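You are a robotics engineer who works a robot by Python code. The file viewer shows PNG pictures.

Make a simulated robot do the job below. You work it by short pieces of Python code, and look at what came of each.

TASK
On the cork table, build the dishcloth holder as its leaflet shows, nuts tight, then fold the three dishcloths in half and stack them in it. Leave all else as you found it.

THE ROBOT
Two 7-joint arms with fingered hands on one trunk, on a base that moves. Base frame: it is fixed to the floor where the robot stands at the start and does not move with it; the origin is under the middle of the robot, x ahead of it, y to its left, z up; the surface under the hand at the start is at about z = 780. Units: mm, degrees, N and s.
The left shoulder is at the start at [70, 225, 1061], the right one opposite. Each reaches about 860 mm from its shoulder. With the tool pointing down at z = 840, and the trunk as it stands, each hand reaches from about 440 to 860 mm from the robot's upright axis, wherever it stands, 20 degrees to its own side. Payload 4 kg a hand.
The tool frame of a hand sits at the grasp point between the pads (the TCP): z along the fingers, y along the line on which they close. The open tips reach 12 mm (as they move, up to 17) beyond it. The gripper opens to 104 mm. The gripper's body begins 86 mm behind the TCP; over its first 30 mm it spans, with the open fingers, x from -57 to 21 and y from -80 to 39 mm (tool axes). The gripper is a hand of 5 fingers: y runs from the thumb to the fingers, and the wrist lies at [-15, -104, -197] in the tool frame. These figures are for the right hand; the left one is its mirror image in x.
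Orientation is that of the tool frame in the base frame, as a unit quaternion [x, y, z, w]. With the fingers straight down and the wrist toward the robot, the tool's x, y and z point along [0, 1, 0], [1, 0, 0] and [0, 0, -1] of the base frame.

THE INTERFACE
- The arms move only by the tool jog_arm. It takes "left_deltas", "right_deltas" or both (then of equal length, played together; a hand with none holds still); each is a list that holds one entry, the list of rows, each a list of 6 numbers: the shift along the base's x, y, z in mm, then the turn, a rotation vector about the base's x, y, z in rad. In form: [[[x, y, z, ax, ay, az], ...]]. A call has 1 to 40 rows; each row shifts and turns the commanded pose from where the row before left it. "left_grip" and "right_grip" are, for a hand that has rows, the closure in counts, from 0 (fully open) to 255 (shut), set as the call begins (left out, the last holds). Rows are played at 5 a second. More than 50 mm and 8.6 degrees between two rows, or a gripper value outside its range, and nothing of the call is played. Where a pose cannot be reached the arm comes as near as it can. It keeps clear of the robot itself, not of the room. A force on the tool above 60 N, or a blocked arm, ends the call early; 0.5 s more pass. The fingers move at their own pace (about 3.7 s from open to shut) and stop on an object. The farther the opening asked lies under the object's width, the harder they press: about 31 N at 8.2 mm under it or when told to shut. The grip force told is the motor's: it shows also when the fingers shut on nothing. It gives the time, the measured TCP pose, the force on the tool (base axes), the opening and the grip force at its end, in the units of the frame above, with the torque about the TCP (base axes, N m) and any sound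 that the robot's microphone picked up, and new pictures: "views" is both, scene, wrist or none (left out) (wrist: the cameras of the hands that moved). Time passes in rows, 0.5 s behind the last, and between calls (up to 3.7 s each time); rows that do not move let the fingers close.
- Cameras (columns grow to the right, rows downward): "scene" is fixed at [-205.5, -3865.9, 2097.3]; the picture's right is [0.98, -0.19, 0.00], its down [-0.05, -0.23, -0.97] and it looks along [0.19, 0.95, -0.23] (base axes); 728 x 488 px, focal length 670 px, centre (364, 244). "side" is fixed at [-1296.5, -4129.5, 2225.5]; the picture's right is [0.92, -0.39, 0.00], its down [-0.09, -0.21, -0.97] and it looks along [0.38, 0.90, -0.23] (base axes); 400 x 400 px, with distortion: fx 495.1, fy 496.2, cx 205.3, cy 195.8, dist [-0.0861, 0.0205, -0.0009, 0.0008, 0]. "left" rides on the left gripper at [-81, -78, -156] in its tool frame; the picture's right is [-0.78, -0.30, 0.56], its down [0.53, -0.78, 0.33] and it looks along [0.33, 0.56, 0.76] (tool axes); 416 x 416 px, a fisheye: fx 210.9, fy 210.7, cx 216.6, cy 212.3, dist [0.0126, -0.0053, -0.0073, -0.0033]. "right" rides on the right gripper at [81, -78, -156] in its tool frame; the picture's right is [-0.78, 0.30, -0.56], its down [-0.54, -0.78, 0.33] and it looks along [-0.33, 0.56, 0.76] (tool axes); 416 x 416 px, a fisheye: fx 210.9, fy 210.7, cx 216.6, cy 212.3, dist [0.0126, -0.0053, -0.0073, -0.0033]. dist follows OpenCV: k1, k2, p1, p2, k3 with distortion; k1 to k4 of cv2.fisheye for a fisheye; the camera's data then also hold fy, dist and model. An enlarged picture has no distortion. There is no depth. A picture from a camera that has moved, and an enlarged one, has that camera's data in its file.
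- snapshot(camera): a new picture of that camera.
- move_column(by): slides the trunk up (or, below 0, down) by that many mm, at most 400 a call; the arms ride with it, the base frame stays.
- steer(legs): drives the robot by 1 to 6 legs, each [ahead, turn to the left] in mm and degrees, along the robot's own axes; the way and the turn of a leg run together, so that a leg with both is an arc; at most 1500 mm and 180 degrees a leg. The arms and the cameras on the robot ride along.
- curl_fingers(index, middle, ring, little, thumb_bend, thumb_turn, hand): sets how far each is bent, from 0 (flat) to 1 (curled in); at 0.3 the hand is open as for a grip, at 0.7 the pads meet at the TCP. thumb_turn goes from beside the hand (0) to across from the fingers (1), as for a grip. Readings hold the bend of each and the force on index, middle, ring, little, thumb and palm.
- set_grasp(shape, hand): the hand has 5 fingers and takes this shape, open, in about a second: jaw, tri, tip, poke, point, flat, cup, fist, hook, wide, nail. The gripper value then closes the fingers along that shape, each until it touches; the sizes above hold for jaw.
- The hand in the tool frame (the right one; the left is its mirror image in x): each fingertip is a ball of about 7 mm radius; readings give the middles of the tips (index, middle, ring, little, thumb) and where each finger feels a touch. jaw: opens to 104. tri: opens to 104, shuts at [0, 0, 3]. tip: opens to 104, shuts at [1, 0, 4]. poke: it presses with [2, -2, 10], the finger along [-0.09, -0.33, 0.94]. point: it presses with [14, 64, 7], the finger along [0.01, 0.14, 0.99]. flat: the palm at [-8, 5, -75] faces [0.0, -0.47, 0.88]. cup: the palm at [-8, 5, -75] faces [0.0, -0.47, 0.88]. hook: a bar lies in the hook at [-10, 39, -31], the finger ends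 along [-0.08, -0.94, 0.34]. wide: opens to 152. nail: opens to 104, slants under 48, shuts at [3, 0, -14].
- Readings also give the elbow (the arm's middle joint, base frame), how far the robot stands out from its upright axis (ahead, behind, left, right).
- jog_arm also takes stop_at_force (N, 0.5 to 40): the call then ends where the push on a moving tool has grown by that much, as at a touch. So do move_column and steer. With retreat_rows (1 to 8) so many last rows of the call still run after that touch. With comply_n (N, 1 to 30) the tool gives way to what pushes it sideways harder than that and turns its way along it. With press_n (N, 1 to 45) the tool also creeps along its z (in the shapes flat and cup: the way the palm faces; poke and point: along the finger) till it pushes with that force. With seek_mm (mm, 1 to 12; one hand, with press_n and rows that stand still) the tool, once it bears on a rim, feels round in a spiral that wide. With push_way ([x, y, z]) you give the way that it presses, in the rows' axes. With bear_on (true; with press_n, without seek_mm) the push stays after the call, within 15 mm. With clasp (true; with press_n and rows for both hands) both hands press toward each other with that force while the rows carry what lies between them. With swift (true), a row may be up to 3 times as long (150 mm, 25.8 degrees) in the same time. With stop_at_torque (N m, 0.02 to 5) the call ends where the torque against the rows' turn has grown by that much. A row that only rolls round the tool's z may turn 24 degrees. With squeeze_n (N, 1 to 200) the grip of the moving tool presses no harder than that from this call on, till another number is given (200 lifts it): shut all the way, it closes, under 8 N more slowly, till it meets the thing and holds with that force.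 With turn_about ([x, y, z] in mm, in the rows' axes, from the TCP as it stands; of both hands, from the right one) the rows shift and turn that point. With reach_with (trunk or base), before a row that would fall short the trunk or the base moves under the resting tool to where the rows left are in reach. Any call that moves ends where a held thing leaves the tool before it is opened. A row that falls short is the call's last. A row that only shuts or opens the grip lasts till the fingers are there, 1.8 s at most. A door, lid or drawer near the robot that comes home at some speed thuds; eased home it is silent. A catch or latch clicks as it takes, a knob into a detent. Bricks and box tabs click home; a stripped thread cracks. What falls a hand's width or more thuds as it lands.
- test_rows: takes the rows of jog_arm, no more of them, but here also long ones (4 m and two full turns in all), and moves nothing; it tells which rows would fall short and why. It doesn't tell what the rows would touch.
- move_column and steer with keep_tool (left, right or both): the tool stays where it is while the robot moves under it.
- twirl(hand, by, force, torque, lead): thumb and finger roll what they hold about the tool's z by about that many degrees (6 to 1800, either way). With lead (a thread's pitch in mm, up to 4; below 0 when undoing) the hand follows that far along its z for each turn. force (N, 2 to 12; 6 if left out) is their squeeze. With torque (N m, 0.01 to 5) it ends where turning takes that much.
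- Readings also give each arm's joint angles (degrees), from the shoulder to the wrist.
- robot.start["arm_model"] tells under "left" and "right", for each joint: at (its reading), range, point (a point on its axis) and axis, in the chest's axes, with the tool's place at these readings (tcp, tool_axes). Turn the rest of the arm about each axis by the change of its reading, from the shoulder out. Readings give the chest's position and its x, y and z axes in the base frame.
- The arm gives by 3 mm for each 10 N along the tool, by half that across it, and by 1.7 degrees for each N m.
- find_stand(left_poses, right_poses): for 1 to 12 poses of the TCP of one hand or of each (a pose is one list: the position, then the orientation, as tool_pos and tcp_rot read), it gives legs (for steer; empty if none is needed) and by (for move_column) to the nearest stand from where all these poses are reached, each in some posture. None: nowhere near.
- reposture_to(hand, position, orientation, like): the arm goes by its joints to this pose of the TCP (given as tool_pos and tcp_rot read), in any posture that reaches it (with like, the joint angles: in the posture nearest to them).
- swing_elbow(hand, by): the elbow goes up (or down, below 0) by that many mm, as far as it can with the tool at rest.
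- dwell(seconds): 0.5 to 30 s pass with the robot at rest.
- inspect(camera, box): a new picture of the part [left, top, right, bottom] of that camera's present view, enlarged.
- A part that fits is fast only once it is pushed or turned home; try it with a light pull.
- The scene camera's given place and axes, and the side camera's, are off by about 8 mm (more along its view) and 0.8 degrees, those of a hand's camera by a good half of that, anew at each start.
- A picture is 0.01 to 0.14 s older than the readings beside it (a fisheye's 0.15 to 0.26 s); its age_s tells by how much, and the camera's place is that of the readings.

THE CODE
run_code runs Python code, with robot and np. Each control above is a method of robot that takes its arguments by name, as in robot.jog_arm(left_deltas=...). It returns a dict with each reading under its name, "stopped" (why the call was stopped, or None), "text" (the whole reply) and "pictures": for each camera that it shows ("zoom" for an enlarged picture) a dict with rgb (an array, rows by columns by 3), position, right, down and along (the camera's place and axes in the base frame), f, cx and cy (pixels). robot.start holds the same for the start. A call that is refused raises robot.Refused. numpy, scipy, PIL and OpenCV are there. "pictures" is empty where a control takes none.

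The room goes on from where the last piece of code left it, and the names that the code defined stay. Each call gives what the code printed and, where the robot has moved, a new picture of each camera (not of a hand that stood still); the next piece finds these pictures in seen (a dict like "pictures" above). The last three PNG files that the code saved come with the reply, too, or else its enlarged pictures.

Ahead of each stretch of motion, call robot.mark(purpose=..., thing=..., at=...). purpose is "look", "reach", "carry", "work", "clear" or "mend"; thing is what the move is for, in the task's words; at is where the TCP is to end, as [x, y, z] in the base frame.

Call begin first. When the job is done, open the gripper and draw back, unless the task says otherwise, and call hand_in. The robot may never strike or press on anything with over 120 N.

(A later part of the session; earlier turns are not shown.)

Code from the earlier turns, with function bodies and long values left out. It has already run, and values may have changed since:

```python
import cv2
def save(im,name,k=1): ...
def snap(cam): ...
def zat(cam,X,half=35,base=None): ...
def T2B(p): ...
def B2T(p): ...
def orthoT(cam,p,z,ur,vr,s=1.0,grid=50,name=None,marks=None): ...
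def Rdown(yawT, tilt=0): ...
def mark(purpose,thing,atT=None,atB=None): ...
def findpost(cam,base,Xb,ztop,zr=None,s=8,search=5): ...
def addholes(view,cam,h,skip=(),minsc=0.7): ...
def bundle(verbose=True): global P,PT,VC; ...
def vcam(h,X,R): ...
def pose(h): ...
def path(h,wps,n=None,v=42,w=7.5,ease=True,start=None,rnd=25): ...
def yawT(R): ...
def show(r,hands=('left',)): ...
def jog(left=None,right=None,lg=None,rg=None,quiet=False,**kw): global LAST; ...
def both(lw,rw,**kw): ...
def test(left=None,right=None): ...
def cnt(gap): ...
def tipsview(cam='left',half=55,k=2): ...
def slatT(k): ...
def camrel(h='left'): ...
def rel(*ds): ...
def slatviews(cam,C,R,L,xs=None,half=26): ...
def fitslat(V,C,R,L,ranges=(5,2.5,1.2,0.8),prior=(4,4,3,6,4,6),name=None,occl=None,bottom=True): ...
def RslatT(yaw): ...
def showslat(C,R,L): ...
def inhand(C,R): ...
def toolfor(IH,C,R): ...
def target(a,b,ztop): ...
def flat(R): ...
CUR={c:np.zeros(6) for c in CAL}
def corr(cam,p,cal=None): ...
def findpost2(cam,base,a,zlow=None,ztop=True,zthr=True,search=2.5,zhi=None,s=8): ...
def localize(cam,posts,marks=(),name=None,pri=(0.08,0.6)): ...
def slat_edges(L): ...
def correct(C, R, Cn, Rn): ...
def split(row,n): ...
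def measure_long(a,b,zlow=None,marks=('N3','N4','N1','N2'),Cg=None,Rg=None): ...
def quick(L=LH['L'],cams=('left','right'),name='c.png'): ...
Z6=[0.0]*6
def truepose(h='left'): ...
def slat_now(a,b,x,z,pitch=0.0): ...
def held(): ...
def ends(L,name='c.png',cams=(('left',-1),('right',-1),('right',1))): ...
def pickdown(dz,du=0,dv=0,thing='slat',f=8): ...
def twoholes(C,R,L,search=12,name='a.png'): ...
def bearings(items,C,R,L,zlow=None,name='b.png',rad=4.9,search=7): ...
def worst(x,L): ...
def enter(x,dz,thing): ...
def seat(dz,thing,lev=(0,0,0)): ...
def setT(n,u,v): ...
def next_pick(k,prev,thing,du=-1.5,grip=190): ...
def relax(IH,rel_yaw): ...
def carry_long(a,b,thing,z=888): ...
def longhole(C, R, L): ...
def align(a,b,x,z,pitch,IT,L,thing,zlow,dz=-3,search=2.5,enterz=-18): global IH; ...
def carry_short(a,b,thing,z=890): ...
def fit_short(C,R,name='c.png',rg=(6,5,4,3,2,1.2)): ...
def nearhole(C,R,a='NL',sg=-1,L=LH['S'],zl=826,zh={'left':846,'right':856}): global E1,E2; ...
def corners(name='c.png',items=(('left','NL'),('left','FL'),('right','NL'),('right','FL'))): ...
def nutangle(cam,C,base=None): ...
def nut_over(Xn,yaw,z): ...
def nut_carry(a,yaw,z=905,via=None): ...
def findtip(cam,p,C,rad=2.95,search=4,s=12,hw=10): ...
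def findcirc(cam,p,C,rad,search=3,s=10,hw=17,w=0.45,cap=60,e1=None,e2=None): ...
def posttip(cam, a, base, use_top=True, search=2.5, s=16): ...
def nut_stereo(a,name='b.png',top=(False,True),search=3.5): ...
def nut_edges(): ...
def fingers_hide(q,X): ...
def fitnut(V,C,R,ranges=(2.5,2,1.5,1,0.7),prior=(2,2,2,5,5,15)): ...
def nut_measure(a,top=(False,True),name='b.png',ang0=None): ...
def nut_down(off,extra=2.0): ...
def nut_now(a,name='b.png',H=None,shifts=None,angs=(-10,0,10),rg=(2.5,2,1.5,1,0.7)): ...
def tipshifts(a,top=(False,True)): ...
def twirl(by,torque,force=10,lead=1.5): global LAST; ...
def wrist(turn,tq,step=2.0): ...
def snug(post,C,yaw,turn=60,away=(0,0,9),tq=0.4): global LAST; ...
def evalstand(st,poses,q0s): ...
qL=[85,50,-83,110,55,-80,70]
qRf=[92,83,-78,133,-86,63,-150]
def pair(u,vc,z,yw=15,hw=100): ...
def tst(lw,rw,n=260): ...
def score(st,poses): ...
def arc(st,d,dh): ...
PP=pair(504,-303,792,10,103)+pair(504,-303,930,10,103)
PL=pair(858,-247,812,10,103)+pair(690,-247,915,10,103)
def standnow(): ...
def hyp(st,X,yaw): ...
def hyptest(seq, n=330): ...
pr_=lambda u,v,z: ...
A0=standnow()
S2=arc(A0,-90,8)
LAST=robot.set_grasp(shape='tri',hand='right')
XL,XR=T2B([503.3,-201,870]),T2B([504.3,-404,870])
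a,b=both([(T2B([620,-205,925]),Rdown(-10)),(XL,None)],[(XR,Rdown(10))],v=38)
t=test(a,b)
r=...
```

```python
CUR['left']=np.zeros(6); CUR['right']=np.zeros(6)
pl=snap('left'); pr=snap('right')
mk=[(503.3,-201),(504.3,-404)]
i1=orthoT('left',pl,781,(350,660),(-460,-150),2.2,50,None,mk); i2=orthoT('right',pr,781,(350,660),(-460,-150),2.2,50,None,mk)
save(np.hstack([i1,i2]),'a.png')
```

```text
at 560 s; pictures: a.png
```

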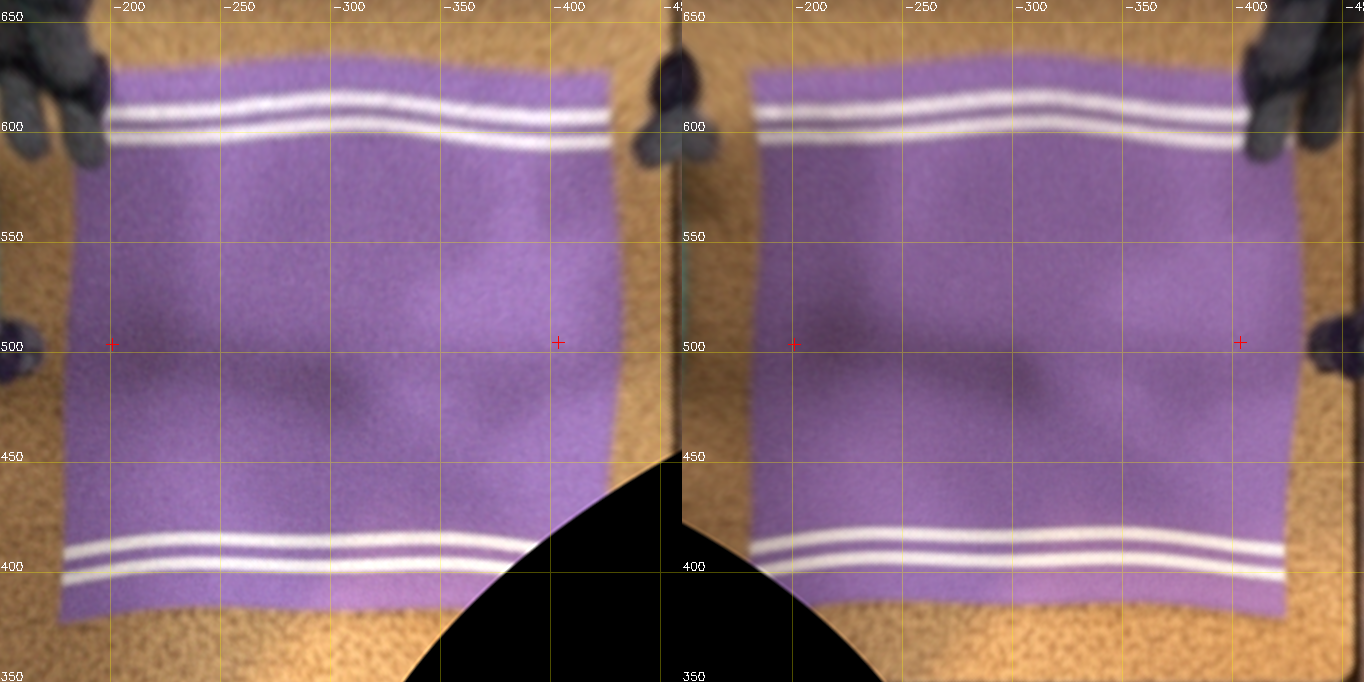

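```python
def cloth_press(TL,TR,z=796.5,f=7):
    XL,XR=T2B(list(TL)+[z]),T2B(list(TR)+[z])
    mark('reach','dishcloth',atB=XL)
    a,b=both([(XL+[0,0,14],None),(XL,None)],[(XR+[0,0,14],None),(XR,None)],v=18,rnd=0)
    r=jog(a,b)
    if r['stopped']: return r
    r=jog([Z6]*4,[Z6]*4,press_n=f); print(r.get('left_touch'),r.get('right_touch'))
    return r
r=cloth_press((503.2,-202),(503.6,-405))
```

```text
t 562.0 stopped None []
left T [ 503.  -202.6  796.7] yaw -10.09 zax [-0.001 -0.003 -1.   ] F [-0.9  0.2  0.7] gap 48.4 gf 0.1 ff [0.0, 0.0, 0.0, 0.1, 0.0, 0.0]
   tips [[-8.4, 31.8, 4.2], [8.9, 32.0, 3.7], [25.0, -6.5, -55.8], [36.4, -7.7, -62.2], [-0.1, -32.1, 3.1]] q [94.0, 5.0, -108.0, 128.0, 54.0, -98.0, 131.0] elb [ 612.   43. 1084.] chestz 1064.1
right T [ 504.2 -405.6  796.1] yaw 10.18 zax [-0.001  0.004 -1.   ] F [ 0.6 -0.6  0.7] gap 49.0 gf 0.3 ff [0.0, 0.0, 0.1, 0.0, 0.1, 0.0]
   tips [[9.3, 32.2, 4.1], [-8.4, 31.9, 3.6], [-25.4, -7.0, -54.8], [-37.3, -8.4, -61.4], [0.2, -33.4, 2.5]] q [74.0, 78.0, -90.0, 137.0, -129.0, 53.0, -135.0] elb [ 175. -644. 1040.] chestz 1064.1
t 563.1 stopped None []
left T [ 502.8 -202.1  792.4] yaw -10.09 zax [ 0.005 -0.004 -1.   ] F [-0.4  0.7  6.4] gap 49.3 gf 0.0 ff [0.0, 0.0, 0.0, 0.0, 0.0, 0.1]
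   tips [[-8.4, 31.8, 4.2], [8.9, 32.0, 3.7], [25.0, -6.5, -55.8], [36.4, -7.7, -62.2], [-0.2, -32.8, 2.5]] q [94.0, 5.0, -108.0, 128.0, 53.0, -98.0, 131.0] elb [ 612.   42. 1081.] chestz 1064.3
right T [ 503.9 -405.   792.2] yaw 10.28 zax [ 0.002  0.001 -1.   ] F [-0.7 -0.4  8. ] gap 50.4 gf 0.1 ff [0.1, 0.0, 0.0, 0.1, 0.1, 0.0]
   tips [[7.7, 32.1, 3.9], [-9.0, 31.8, 4.1], [-25.4, -7.0, -54.8], [-37.3, -8.4, -61.4], [0.2, -33.4, 2.5]] q [73.0, 77.0, -90.0, 137.0, -130.0, 53.0, -134.0] elb [ 175. -644. 1038.] chestz 1064.3
None None
at 563 s; pictures: scene, right, left, side
```

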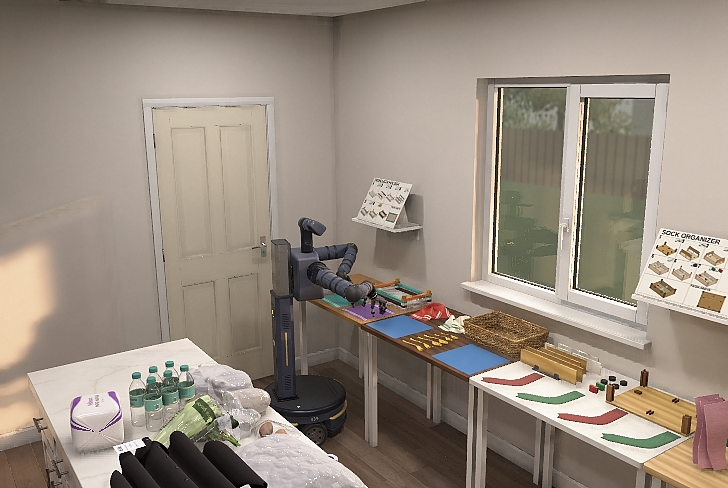

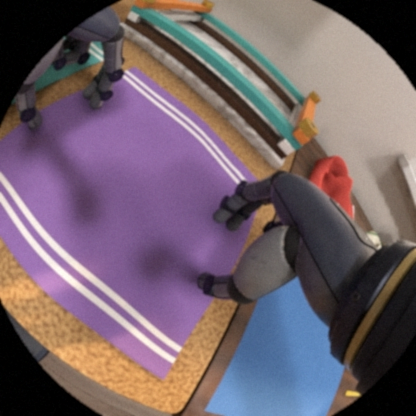

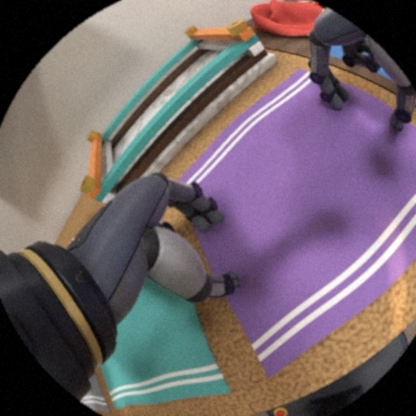

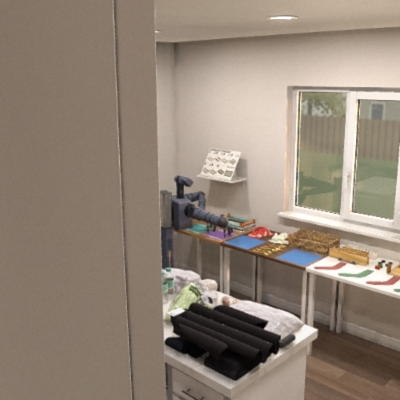

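```python
zl=zat('left',pose('right')[0],55); zr=zat('right',pose('left')[0],55)
pre=np.hstack([cv2.resize(zl['rgb'],(600,600)),cv2.resize(zr['rgb'],(600,600))]); save(pre,'a.png')
mark('work','dishcloth',atB=pose('left')[0])
r=jog([Z6]*11,[Z6]*11,lg=255,rg=255,press_n=7,squeeze_n=200); print(r.get('left_touch'),r.get('right_touch'))
```

```text
t 565.9 stopped stopped in row 1 (left hand): the held thing left the tool; the commanded pose is now the measured one []
left T [ 502.2 -202.1  792.3] yaw -10.09 zax [ 0.002 -0.004 -1.   ] F [-1.   2.8  5.9] gap 2.8 gf 0.0 ff [0.0, 0.0, 0.0, 0.1, 0.4, 0.1]
   tips [[-8.1, 0.8, 3.8], [8.5, 13.8, 4.0], [25.0, -6.9, -55.3], [36.4, -7.7, -62.2], [1.4, -9.7, 3.0]] q [94.0, 5.0, -108.0, 128.0, 53.0, -98.0, 131.0] elb [ 612.   42. 1080.] chestz 1064.2
right T [ 503.7 -404.8  790.5] yaw 10.28 zax [-0.001  0.002 -1.   ] F [ 0.5 -0.1  0.4] gap 5.9 gf 31.3 ff [0.0, 0.0, 0.1, 0.0, 0.0, 0.0]
   tips [[6.6, -8.0, 0.0], [-9.9, 8.4, -1.2], [-25.3, -7.4, -60.7], [-36.2, -8.0, -67.8], [-2.9, 1.6, -4.1]] q [73.0, 77.0, -90.0, 137.0, -130.0, 53.0, -134.0] elb [ 175. -644. 1038.] chestz 1064.2
None None
at 566 s; pictures: scene, right, left, side, a.png
```

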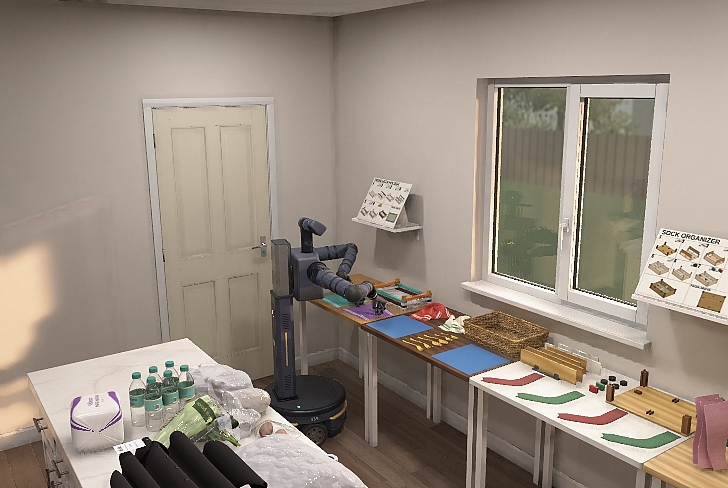

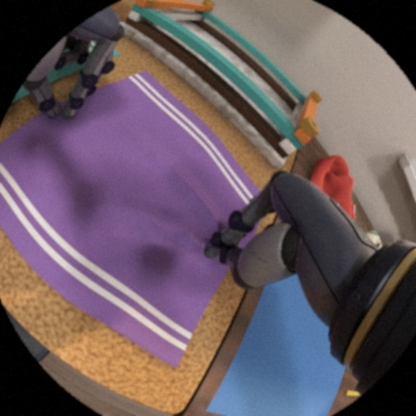

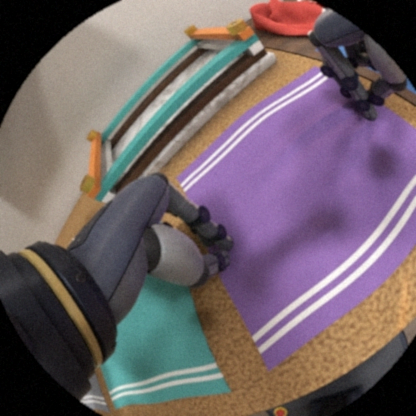

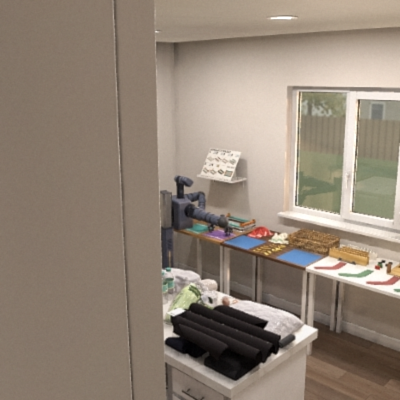

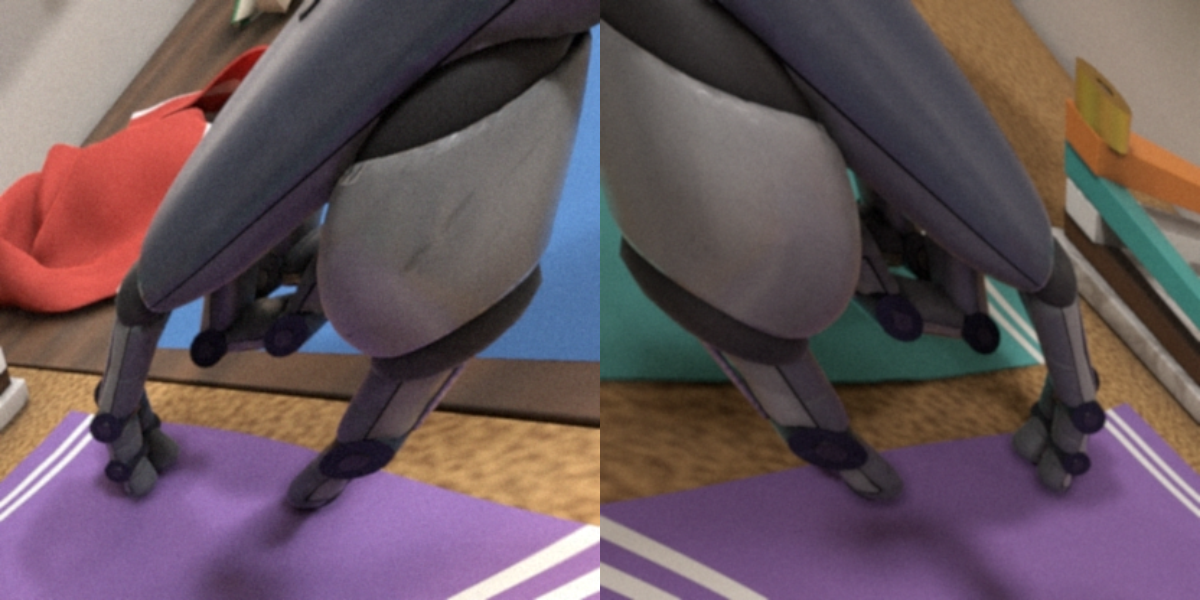

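```python
zl=zat('left',pose('right')[0],55); zr=zat('right',pose('left')[0],55)
save(np.hstack([cv2.resize(zl['rgb'],(600,600)),cv2.resize(zr['rgb'],(600,600))]),'b.png')
pl=snap('left'); pr=snap('right')
i1=orthoT('left',pl,781,(350,660),(-460,-150),2.2,50,None,mk); i2=orthoT('right',pr,781,(350,660),(-460,-150),2.2,50,None,mk)
save(np.hstack([i1,i2]),'a.png')
```

```text
at 566 s; pictures: b.png, a.png
```

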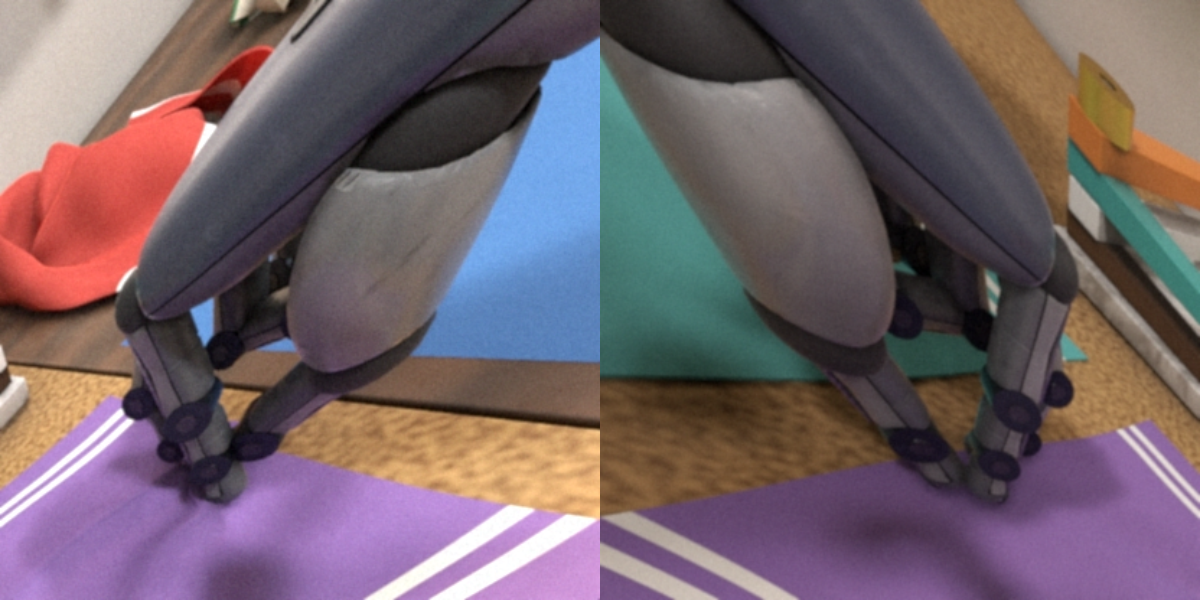

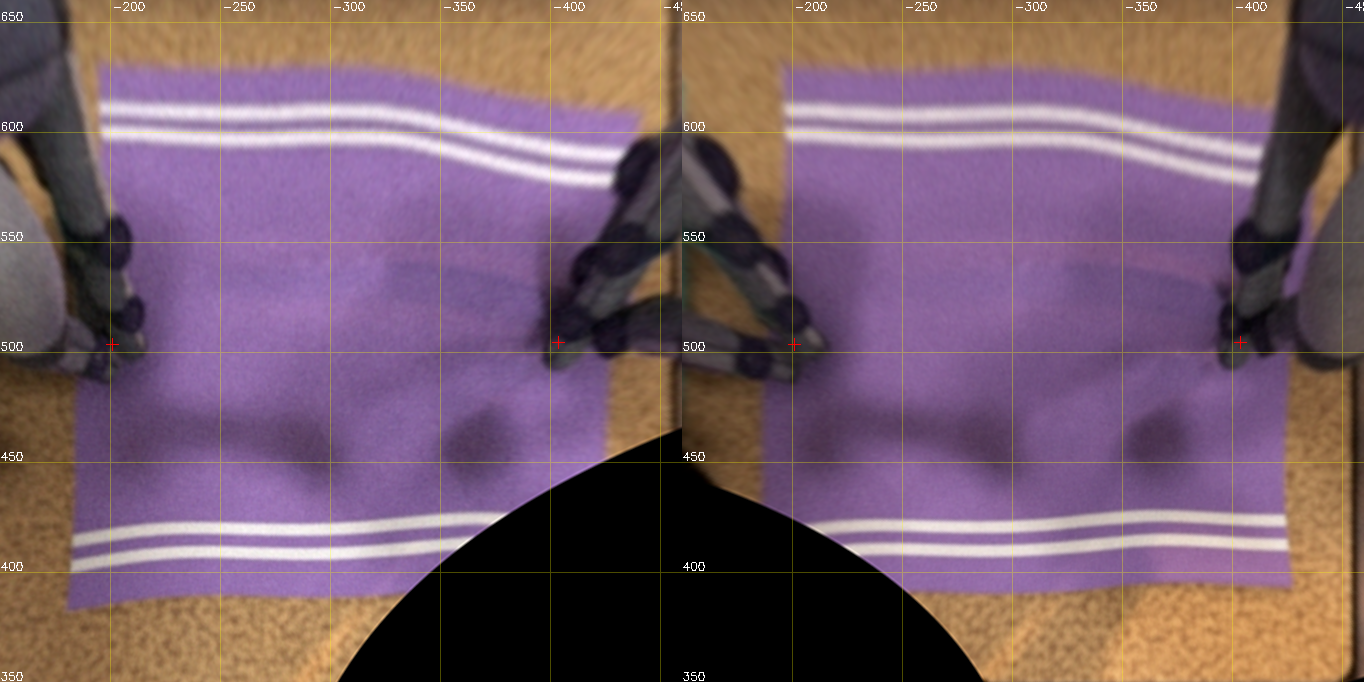

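```python
z1=zat('left',T2B([520,-350,781]),50); z2=zat('right',T2B([520,-350,781]),70)
def enh(im):
    g=cv2.GaussianBlur(cv2.cvtColor(np.ascontiguousarray(im),cv2.COLOR_RGB2GRAY).astype(np.float32),(0,0),1.5); m=np.median(g)
    return np.repeat(np.clip(128+(g-m)*5,0,255).astype(np.uint8)[...,None],3,2)
save(np.vstack([np.hstack([cv2.resize(z1['rgb'],(600,600)),cv2.resize(z2['rgb'],(600,600))]),np.hstack([cv2.resize(enh(z1['rgb']),(600,600)),cv2.resize(enh(z2['rgb']),(600,600))])]),'a.png')
ps=snap('scene'); z=zat('scene',T2B([504,-303,790]),30,corr('scene',ps)); save(z['rgb'],'b.png')
print(LAST['text'][-700:])
```

```text
rtips: [[6.6, -8.0, 0.0], [-9.9, 8.4, -1.2], [-25.3, -7.4, -60.7], [-36.2, -8.0, -67.8], [-2.9, 1.6, -4.1]]
right_joint angles: [73.1, 77.4, -89.8, 136.9, -130.3, 52.9, -134.3]
right_elbow: [413.0, -524.0, 1038.0]
left joints allow a turn about the tool's z of: [100.0, -50.0]
right joints allow a turn about the tool's z of: [330.0, -20.0]
trunk travel left (down, up): [-559.0, 381.0]
robot x, y, heading: [183.1, -12.4, 7.8]
stands out: [470.0, 270.0, 310.0, 610.0]
chest position: [182.0, -8.0, 1064.2]
chest axes: [[0.9905, 0.1379, 0.0004], [-0.1379, 0.9905, -0.0001], [-0.0004, 0.0001, 1.0]]
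stopped in row 1 (left hand): the held thing left the tool; the commanded pose is now the measured one
at 566 s; pictures: a.png, b.png
```

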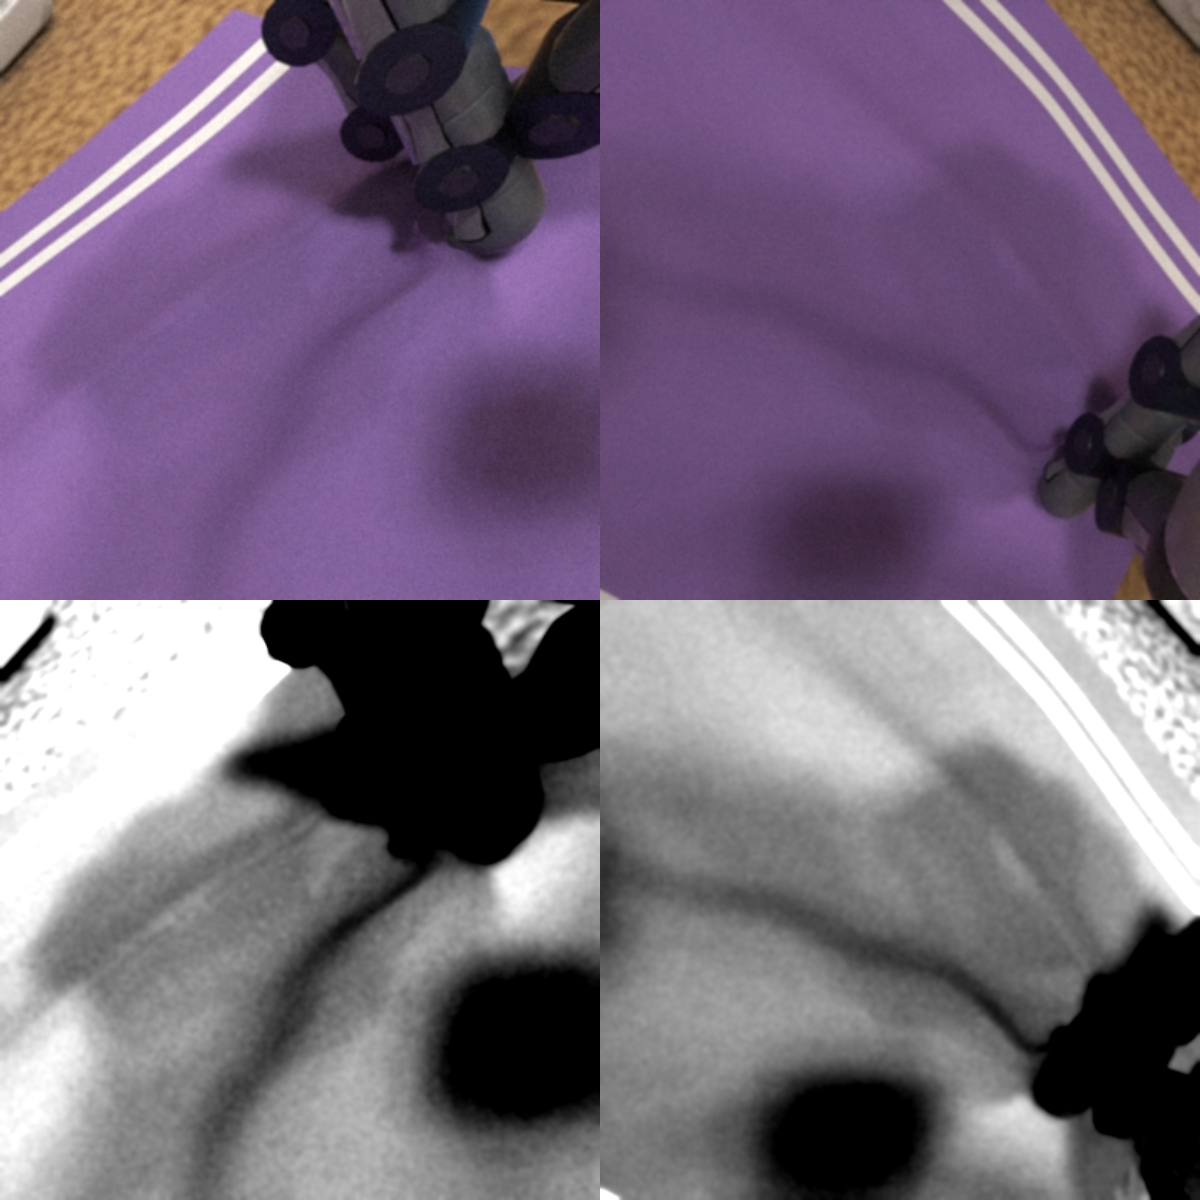

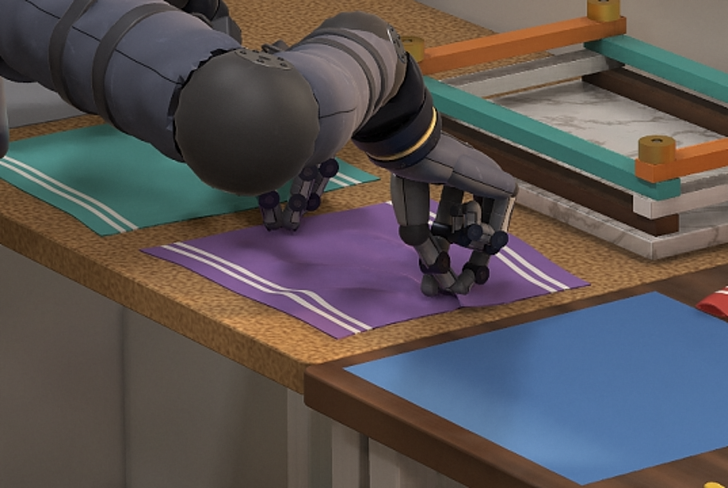

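```python
mark('mend','dishcloth',atB=pose('left')[0]+[0,0,14])
r=jog(rel((0,0,4),(0,0,6),(0,0,6)),rel((0,0,4),(0,0,6),(0,0,8)))
```

```text
t 567.5 stopped None []
left T [ 503.  -202.4  805.7] yaw -10.09 zax [-0.001 -0.003 -1.   ] F [-0.4  1.6  0.3] gap 0.0 gf 22.6 ff [0.1, 0.0, 0.0, 0.0, 0.0, 0.1]
   tips [[-6.0, -2.3, 2.1], [5.9, 5.6, 3.9], [24.6, -6.9, -62.1], [36.0, -6.9, -67.6], [3.1, -0.7, 0.9]] q [95.0, 5.0, -106.0, 128.0, 55.0, -98.0, 130.0] elb [ 612.   44. 1087.] chestz 1064.1
right T [ 503.7 -404.9  808.2] yaw 10.28 zax [-0.001  0.002 -1.   ] F [ 0.4 -0.9  1.1] gap 1.7 gf 31.1 ff [0.0, 0.0, 0.0, 0.0, 0.0, 0.0]
   tips [[6.9, -6.1, 0.6], [-9.8, 8.0, 0.7], [-25.4, -4.0, -65.8], [-37.3, -6.4, -70.4], [-2.0, 2.4, -2.9]] q [75.0, 78.0, -88.0, 138.0, -126.0, 55.0, -136.0] elb [ 173. -644. 1042.] chestz 1064.1
at 568 s; pictures: scene, right, left, side
```

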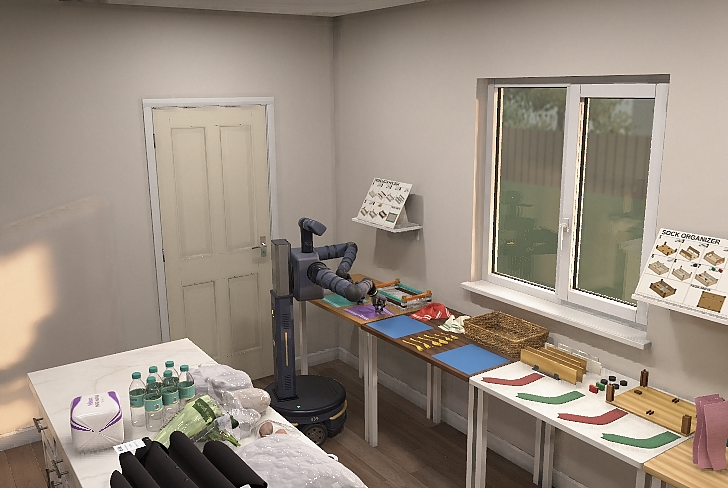

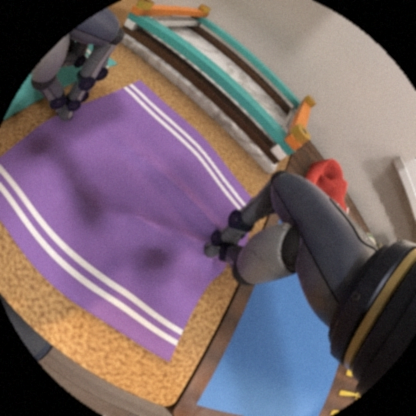

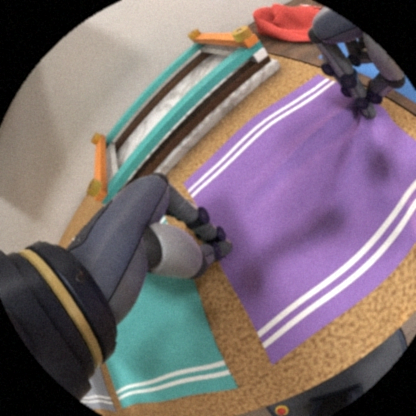

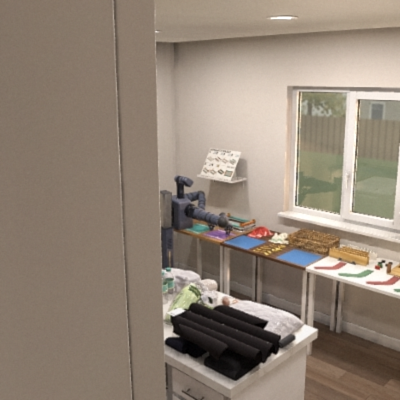

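```python
def pinchview(name='b.png',half=55):
    zl=zat('left',pose('right')[0],half); zr=zat('right',pose('left')[0],half)
    save(np.hstack([cv2.resize(zl['rgb'],(600,600)),cv2.resize(zr['rgb'],(600,600))]),name)
pinchview()
ps=snap('scene'); z=zat('scene',T2B([504,-303,790]),30,corr('scene',ps)); save(z['rgb'],'c.png')
```

```text
at 568 s; pictures: b.png, c.png
```

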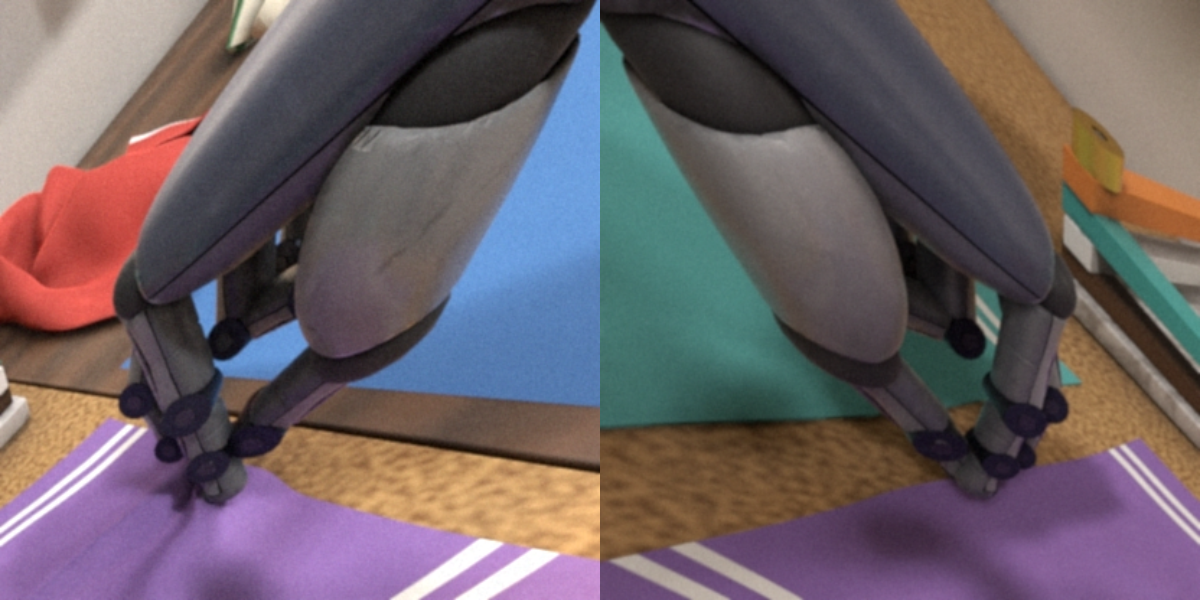

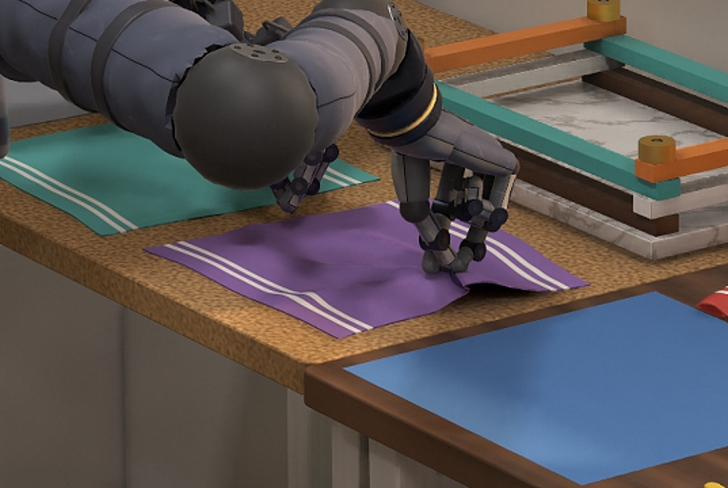

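```python
LAST=robot.set_grasp(shape='jaw',hand='left')
pl=snap('left'); pr=snap('right')
i1=orthoT('left',pl,781,(350,660),(-460,-150),2.2,50,None,mk); i2=orthoT('right',pr,781,(350,660),(-460,-150),2.2,50,None,mk)
save(np.hstack([i1,i2]),'a.png')
```

```text
at 569 s; pictures: scene, left, side, a.png
```

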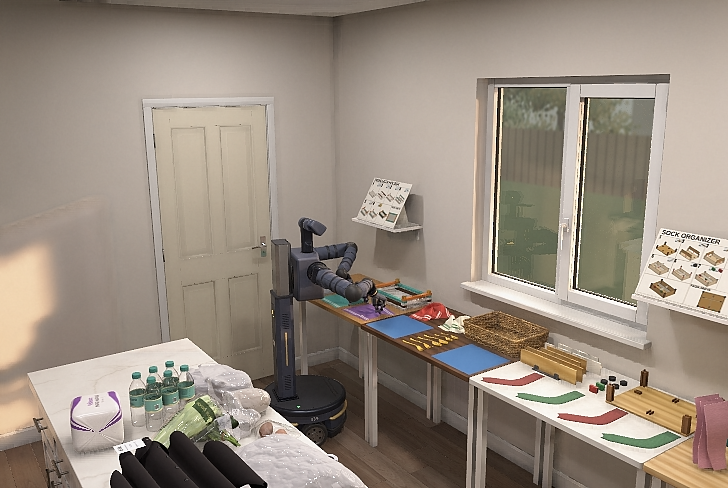

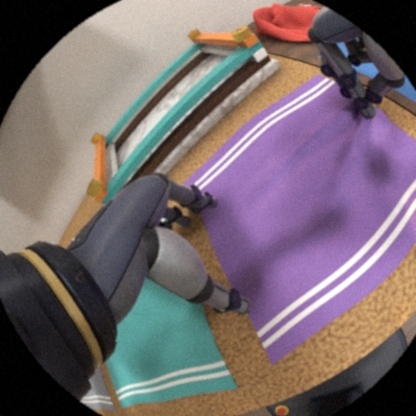

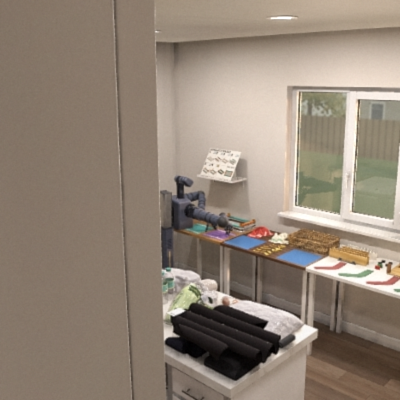

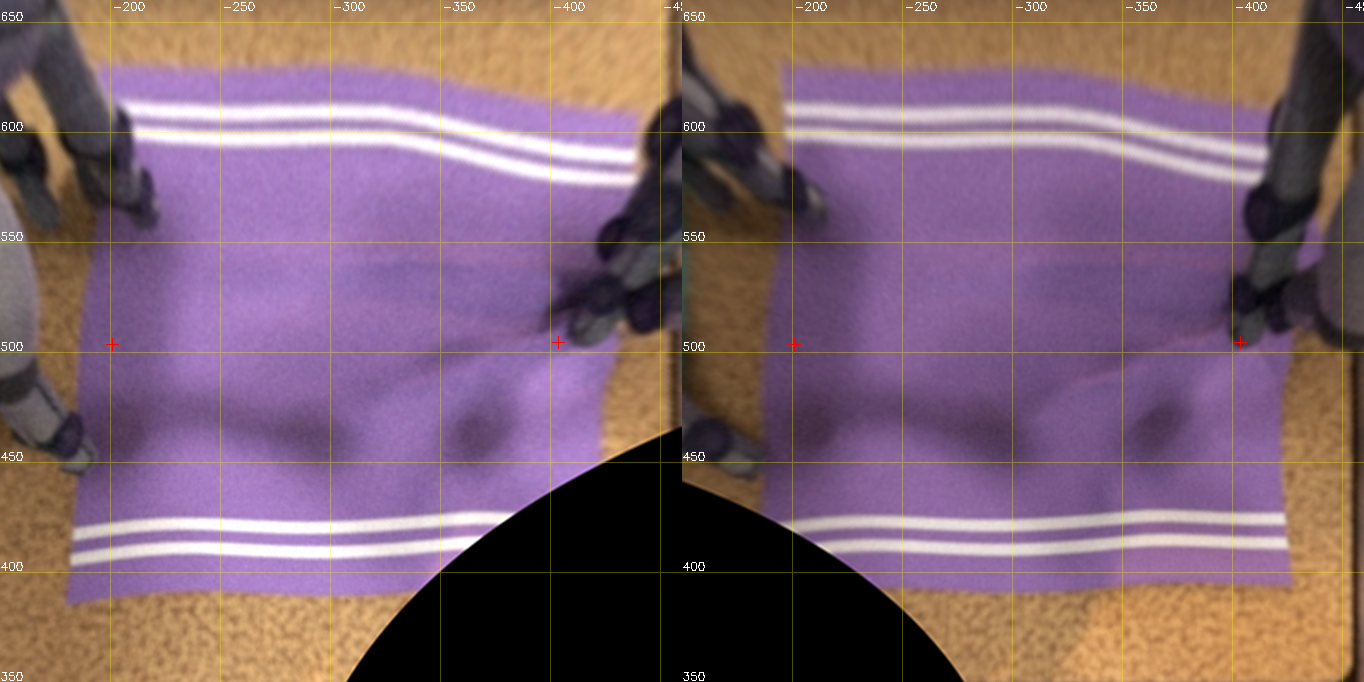

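```python
XL=T2B([508,-214,796]); mark('reach','dishcloth',atB=XL)
rows=path('left',[(XL+[0,0,9],Rdown(-12)),(XL,None)],n=8,v=6,rnd=0)
r=jog(rows,lg=cnt(64))
r=jog([Z6]*5,press_n=8.5); print(r.get('left_touch'))
mark('work','dishcloth',atB=pose('left')[0])
r=jog([Z6]*6,lg=255,press_n=8.5,squeeze_n=14); print(r.get('left_touch'))
```

```text
t 570.9 stopped None []
left T [ 507.4 -213.5  796.8] yaw -11.8 zax [-0.003  0.001 -1.   ] F [-0.3  0.6  0.3] gap 64.1 gf 0.1 ff [0.1, 0.1, 0.1, 0.0, 0.0, 0.1]
   tips [[-6.2, 38.5, 3.5], [10.2, 39.1, 3.5], [27.0, 40.6, -0.3], [43.4, 41.0, -12.0], [0.3, -39.0, 3.2]] q [94.0, 4.0, -107.0, 126.0, 54.0, -96.0, 128.0] elb [ 611.   40. 1082.] chestz 1064.1
t 572.4 stopped None []
left T [ 508.2 -214.1  792.2] yaw -11.55 zax [ 0.005 -0.002 -1.   ] F [-0.6  2.7  9.7] gap 64.1 gf 0.0 ff [0.0, 0.0, 0.0, 0.0, 0.0, 0.0]
   tips [[-6.2, 38.5, 3.5], [11.3, 38.3, 4.5], [27.0, 40.6, -0.3], [43.4, 41.0, -12.0], [-0.4, -40.1, 2.5]] q [94.0, 4.0, -108.0, 125.0, 53.0, -96.0, 128.0] elb [ 611.   39. 1078.] chestz 1064.1
None
t 576.0 stopped None []
left T [ 509.7 -214.7  791.2] yaw -11.71 zax [ 0.012 -0.005 -1.   ] F [ 3.8 -0.1  8. ] gap 22.7 gf 14.3 ff [0.0, 0.0, 0.1, 0.0, 0.0, 0.0]
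   tips [[-6.5, 12.5, 1.4], [11.4, 22.7, 3.4], [26.7, 16.2, 0.0], [43.1, 17.4, -12.2], [-1.9, -4.1, -0.6]] q [93.0, 4.0, -108.0, 125.0, 52.0, -96.0, 128.0] elb [ 611.   39. 1078.] chestz 1064.1
None
at 576 s; pictures: scene, left, side
```

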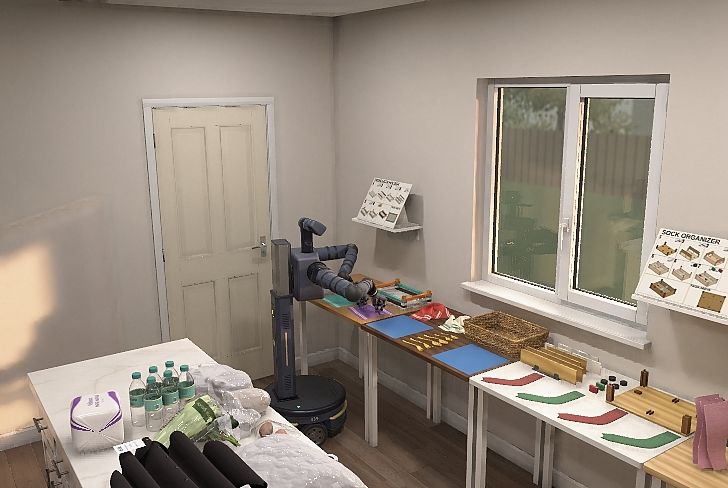

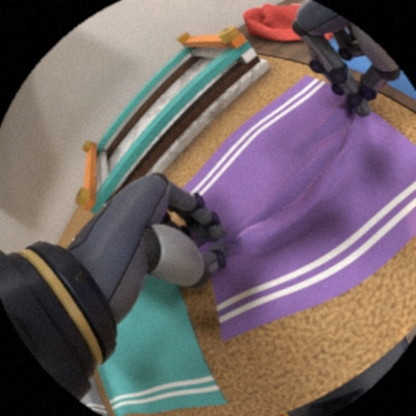

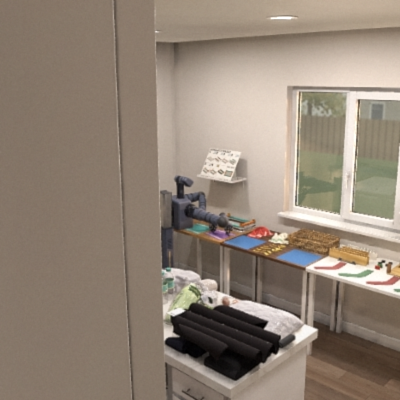

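```python
pinchview()
pl=snap('left'); pr=snap('right')
i1=orthoT('left',pl,781,(350,660),(-460,-150),2.2,50,None,mk); i2=orthoT('right',pr,781,(350,660),(-460,-150),2.2,50,None,mk)
save(np.hstack([i1,i2]),'a.png')
```

```text
at 576 s; pictures: b.png, a.png
```

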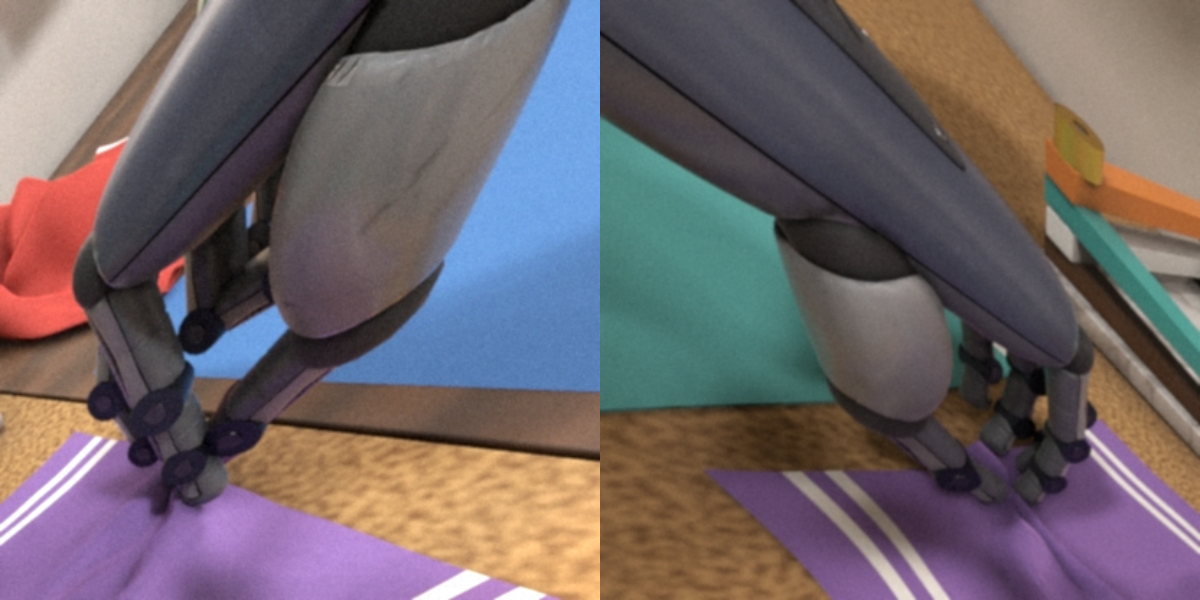

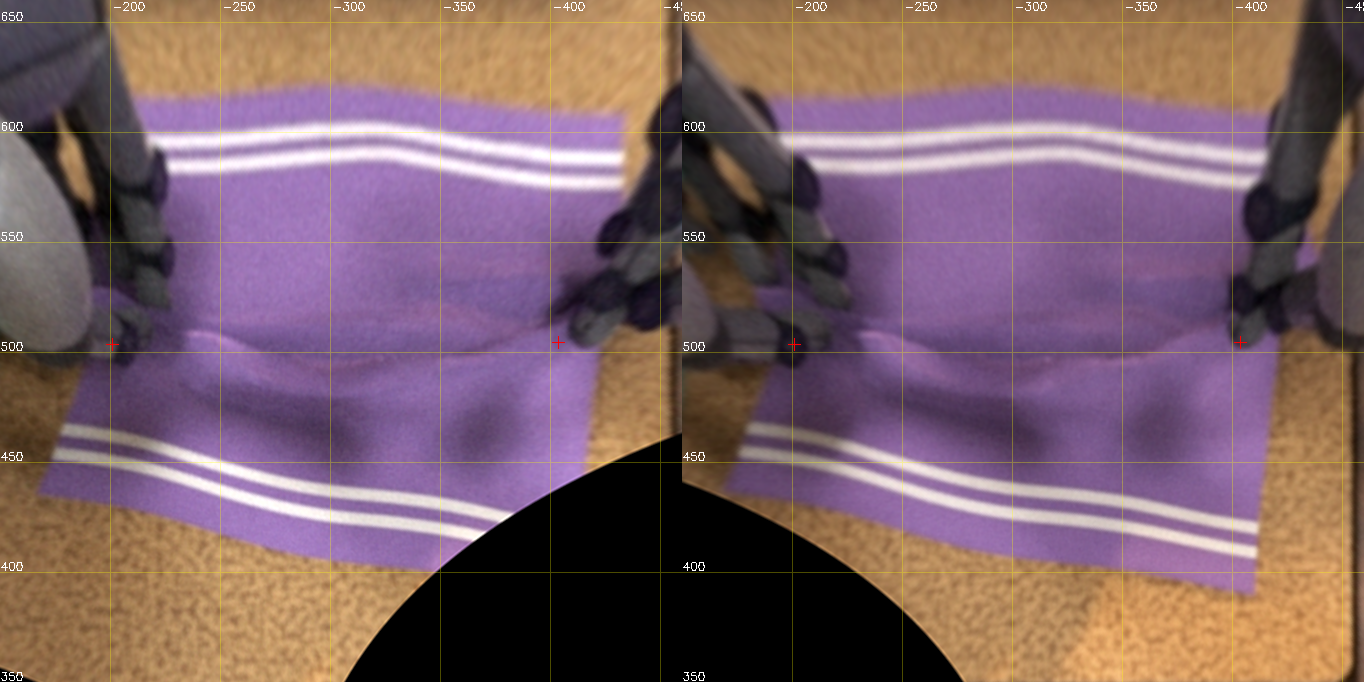

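```python
XL,XR=T2B([520,-196,935]),T2B([524,-393,935]); mark('work','dishcloth',atB=XL)
l0,r0=pose('left')[0],pose('right')[0]
r=jog(rel((0,0,3),(0,0,5),(0,0,8)),None,squeeze_n=20)
if r['stopped'] is None:
    a,b=both([(T2B([509,-209,860]),Rdown(-11)),(XL,None)],[(T2B([512,-403,860]),None),(XR,None)],v=16,rnd=10)
    t=test(a,b)
    if t['text'].startswith('every'): r=jog(a,b)
```

```text
t 577.2 stopped None []
left T [ 507.7 -213.8  803.4] yaw -12.13 zax [ 0.003 -0.001 -1.   ] F [-0.3  1.2 -0.9] gap 10.1 gf 19.4 ff [0.1, 0.0, 0.1, 0.0, 0.0, 0.0]
   tips [[-6.6, 10.7, 3.4], [11.4, 13.4, 1.9], [27.4, 10.3, -0.7], [43.2, 11.8, -11.6], [-1.7, -3.0, -0.4]] q [94.0, 5.0, -106.0, 126.0, 54.0, -97.0, 127.0] elb [ 611.   43. 1084.] chestz 1064.1
every row is in reach
left fingertips at the last pose, as now bent (base frame): [[567.0, 18.0, 931.0], [566.0, 37.0, 933.0], [558.0, 51.0, 935.0], [558.0, 68.0, 947.0], [553.0, 20.0, 935.0]]
right fingertips at the last pose, as now bent (base frame): [[627.0, -154.0, 934.0], [647.0, -159.0, 934.0], [646.0, -180.0, 1001.0], [651.0, -191.0, 1006.0], [639.0, -157.0, 938.0]]
t 579.9 stopped None []
left T [ 519.9 -195.6  934.7] yaw -10.91 zax [-0.004  0.003 -1.   ] F [-0.1 -0.5 -0.2] gap 7.3 gf 19.8 ff [0.0, 0.0, 0.0, 0.1, 0.0, 0.0]
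   tips [[-3.5, 12.2, 3.9], [10.1, 12.0, 2.6], [27.1, 7.5, -0.3], [42.9, 8.1, -11.4], [-1.0, -2.7, -0.2]] q [110.0, 12.0, -91.0, 128.0, 76.0, -99.0, 118.0] elb [ 600.   88. 1176.] chestz 1064.3
right T [ 524.  -392.4  934.5] yaw 10.28 zax [-0.001  0.004 -1.   ] F [ 1.1 -0.2  0.8] gap 1.4 gf 30.6 ff [0.0, 0.0, 0.1, 0.1, 0.0, 0.1]
   tips [[6.9, -6.1, 0.6], [-8.2, 8.1, 1.1], [-25.4, -4.0, -65.8], [-37.3, -6.4, -70.4], [-2.0, 2.4, -2.9]] q [91.0, 72.0, -75.0, 135.0, -102.0, 72.0, -140.0] elb [ 209. -643. 1071.] chestz 1064.3
at 580 s; pictures: scene, right, left, side
```

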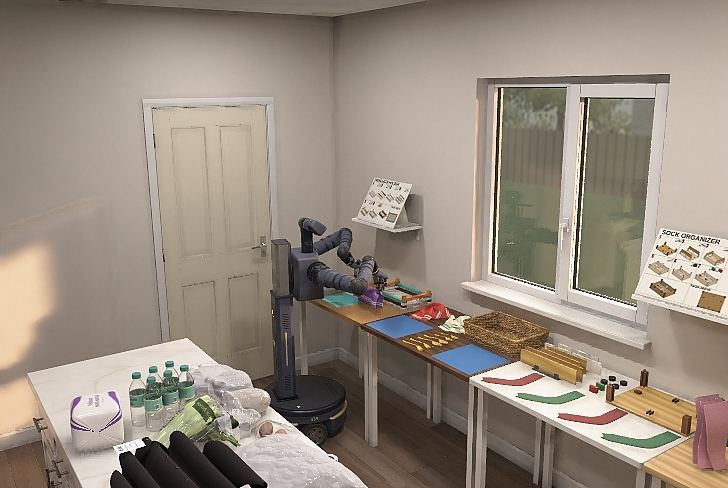

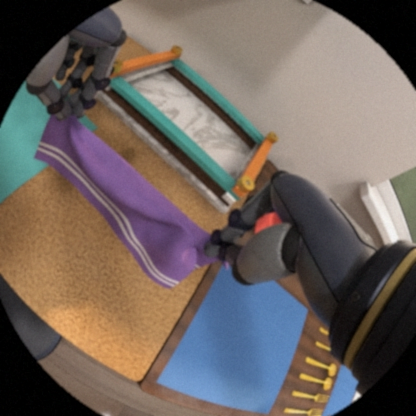

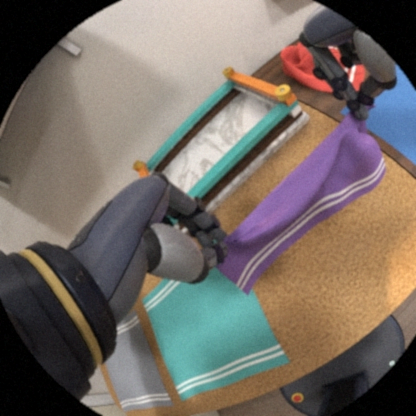

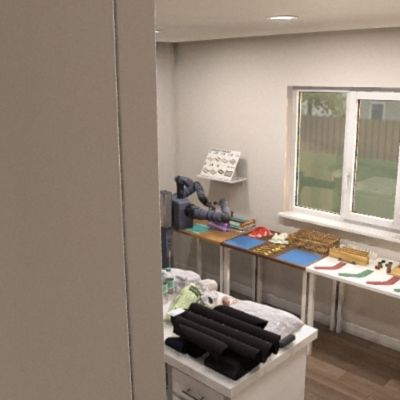

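```python
def sceneview(XT,half=34,name='c.png'):
    ps=snap('scene'); z=zat('scene',T2B(XT),half,corr('scene',ps)); pd=snap('side'); z2=zat('side',T2B(XT)+[0,0,0],half*0.75,pd)
    save(np.hstack([cv2.resize(z['rgb'],(int(z['rgb'].shape[1]*560/z['rgb'].shape[0]),560)),cv2.resize(z2['rgb'],(560,560))]),name)
sceneview([522,-295,860])
save(np.hstack([cv2.resize(snap(c)['rgb'],(760,760),interpolation=cv2.INTER_CUBIC) for c in ('left','right')]),'b.png')
```

```text
at 582 s; pictures: c.png, b.png
```

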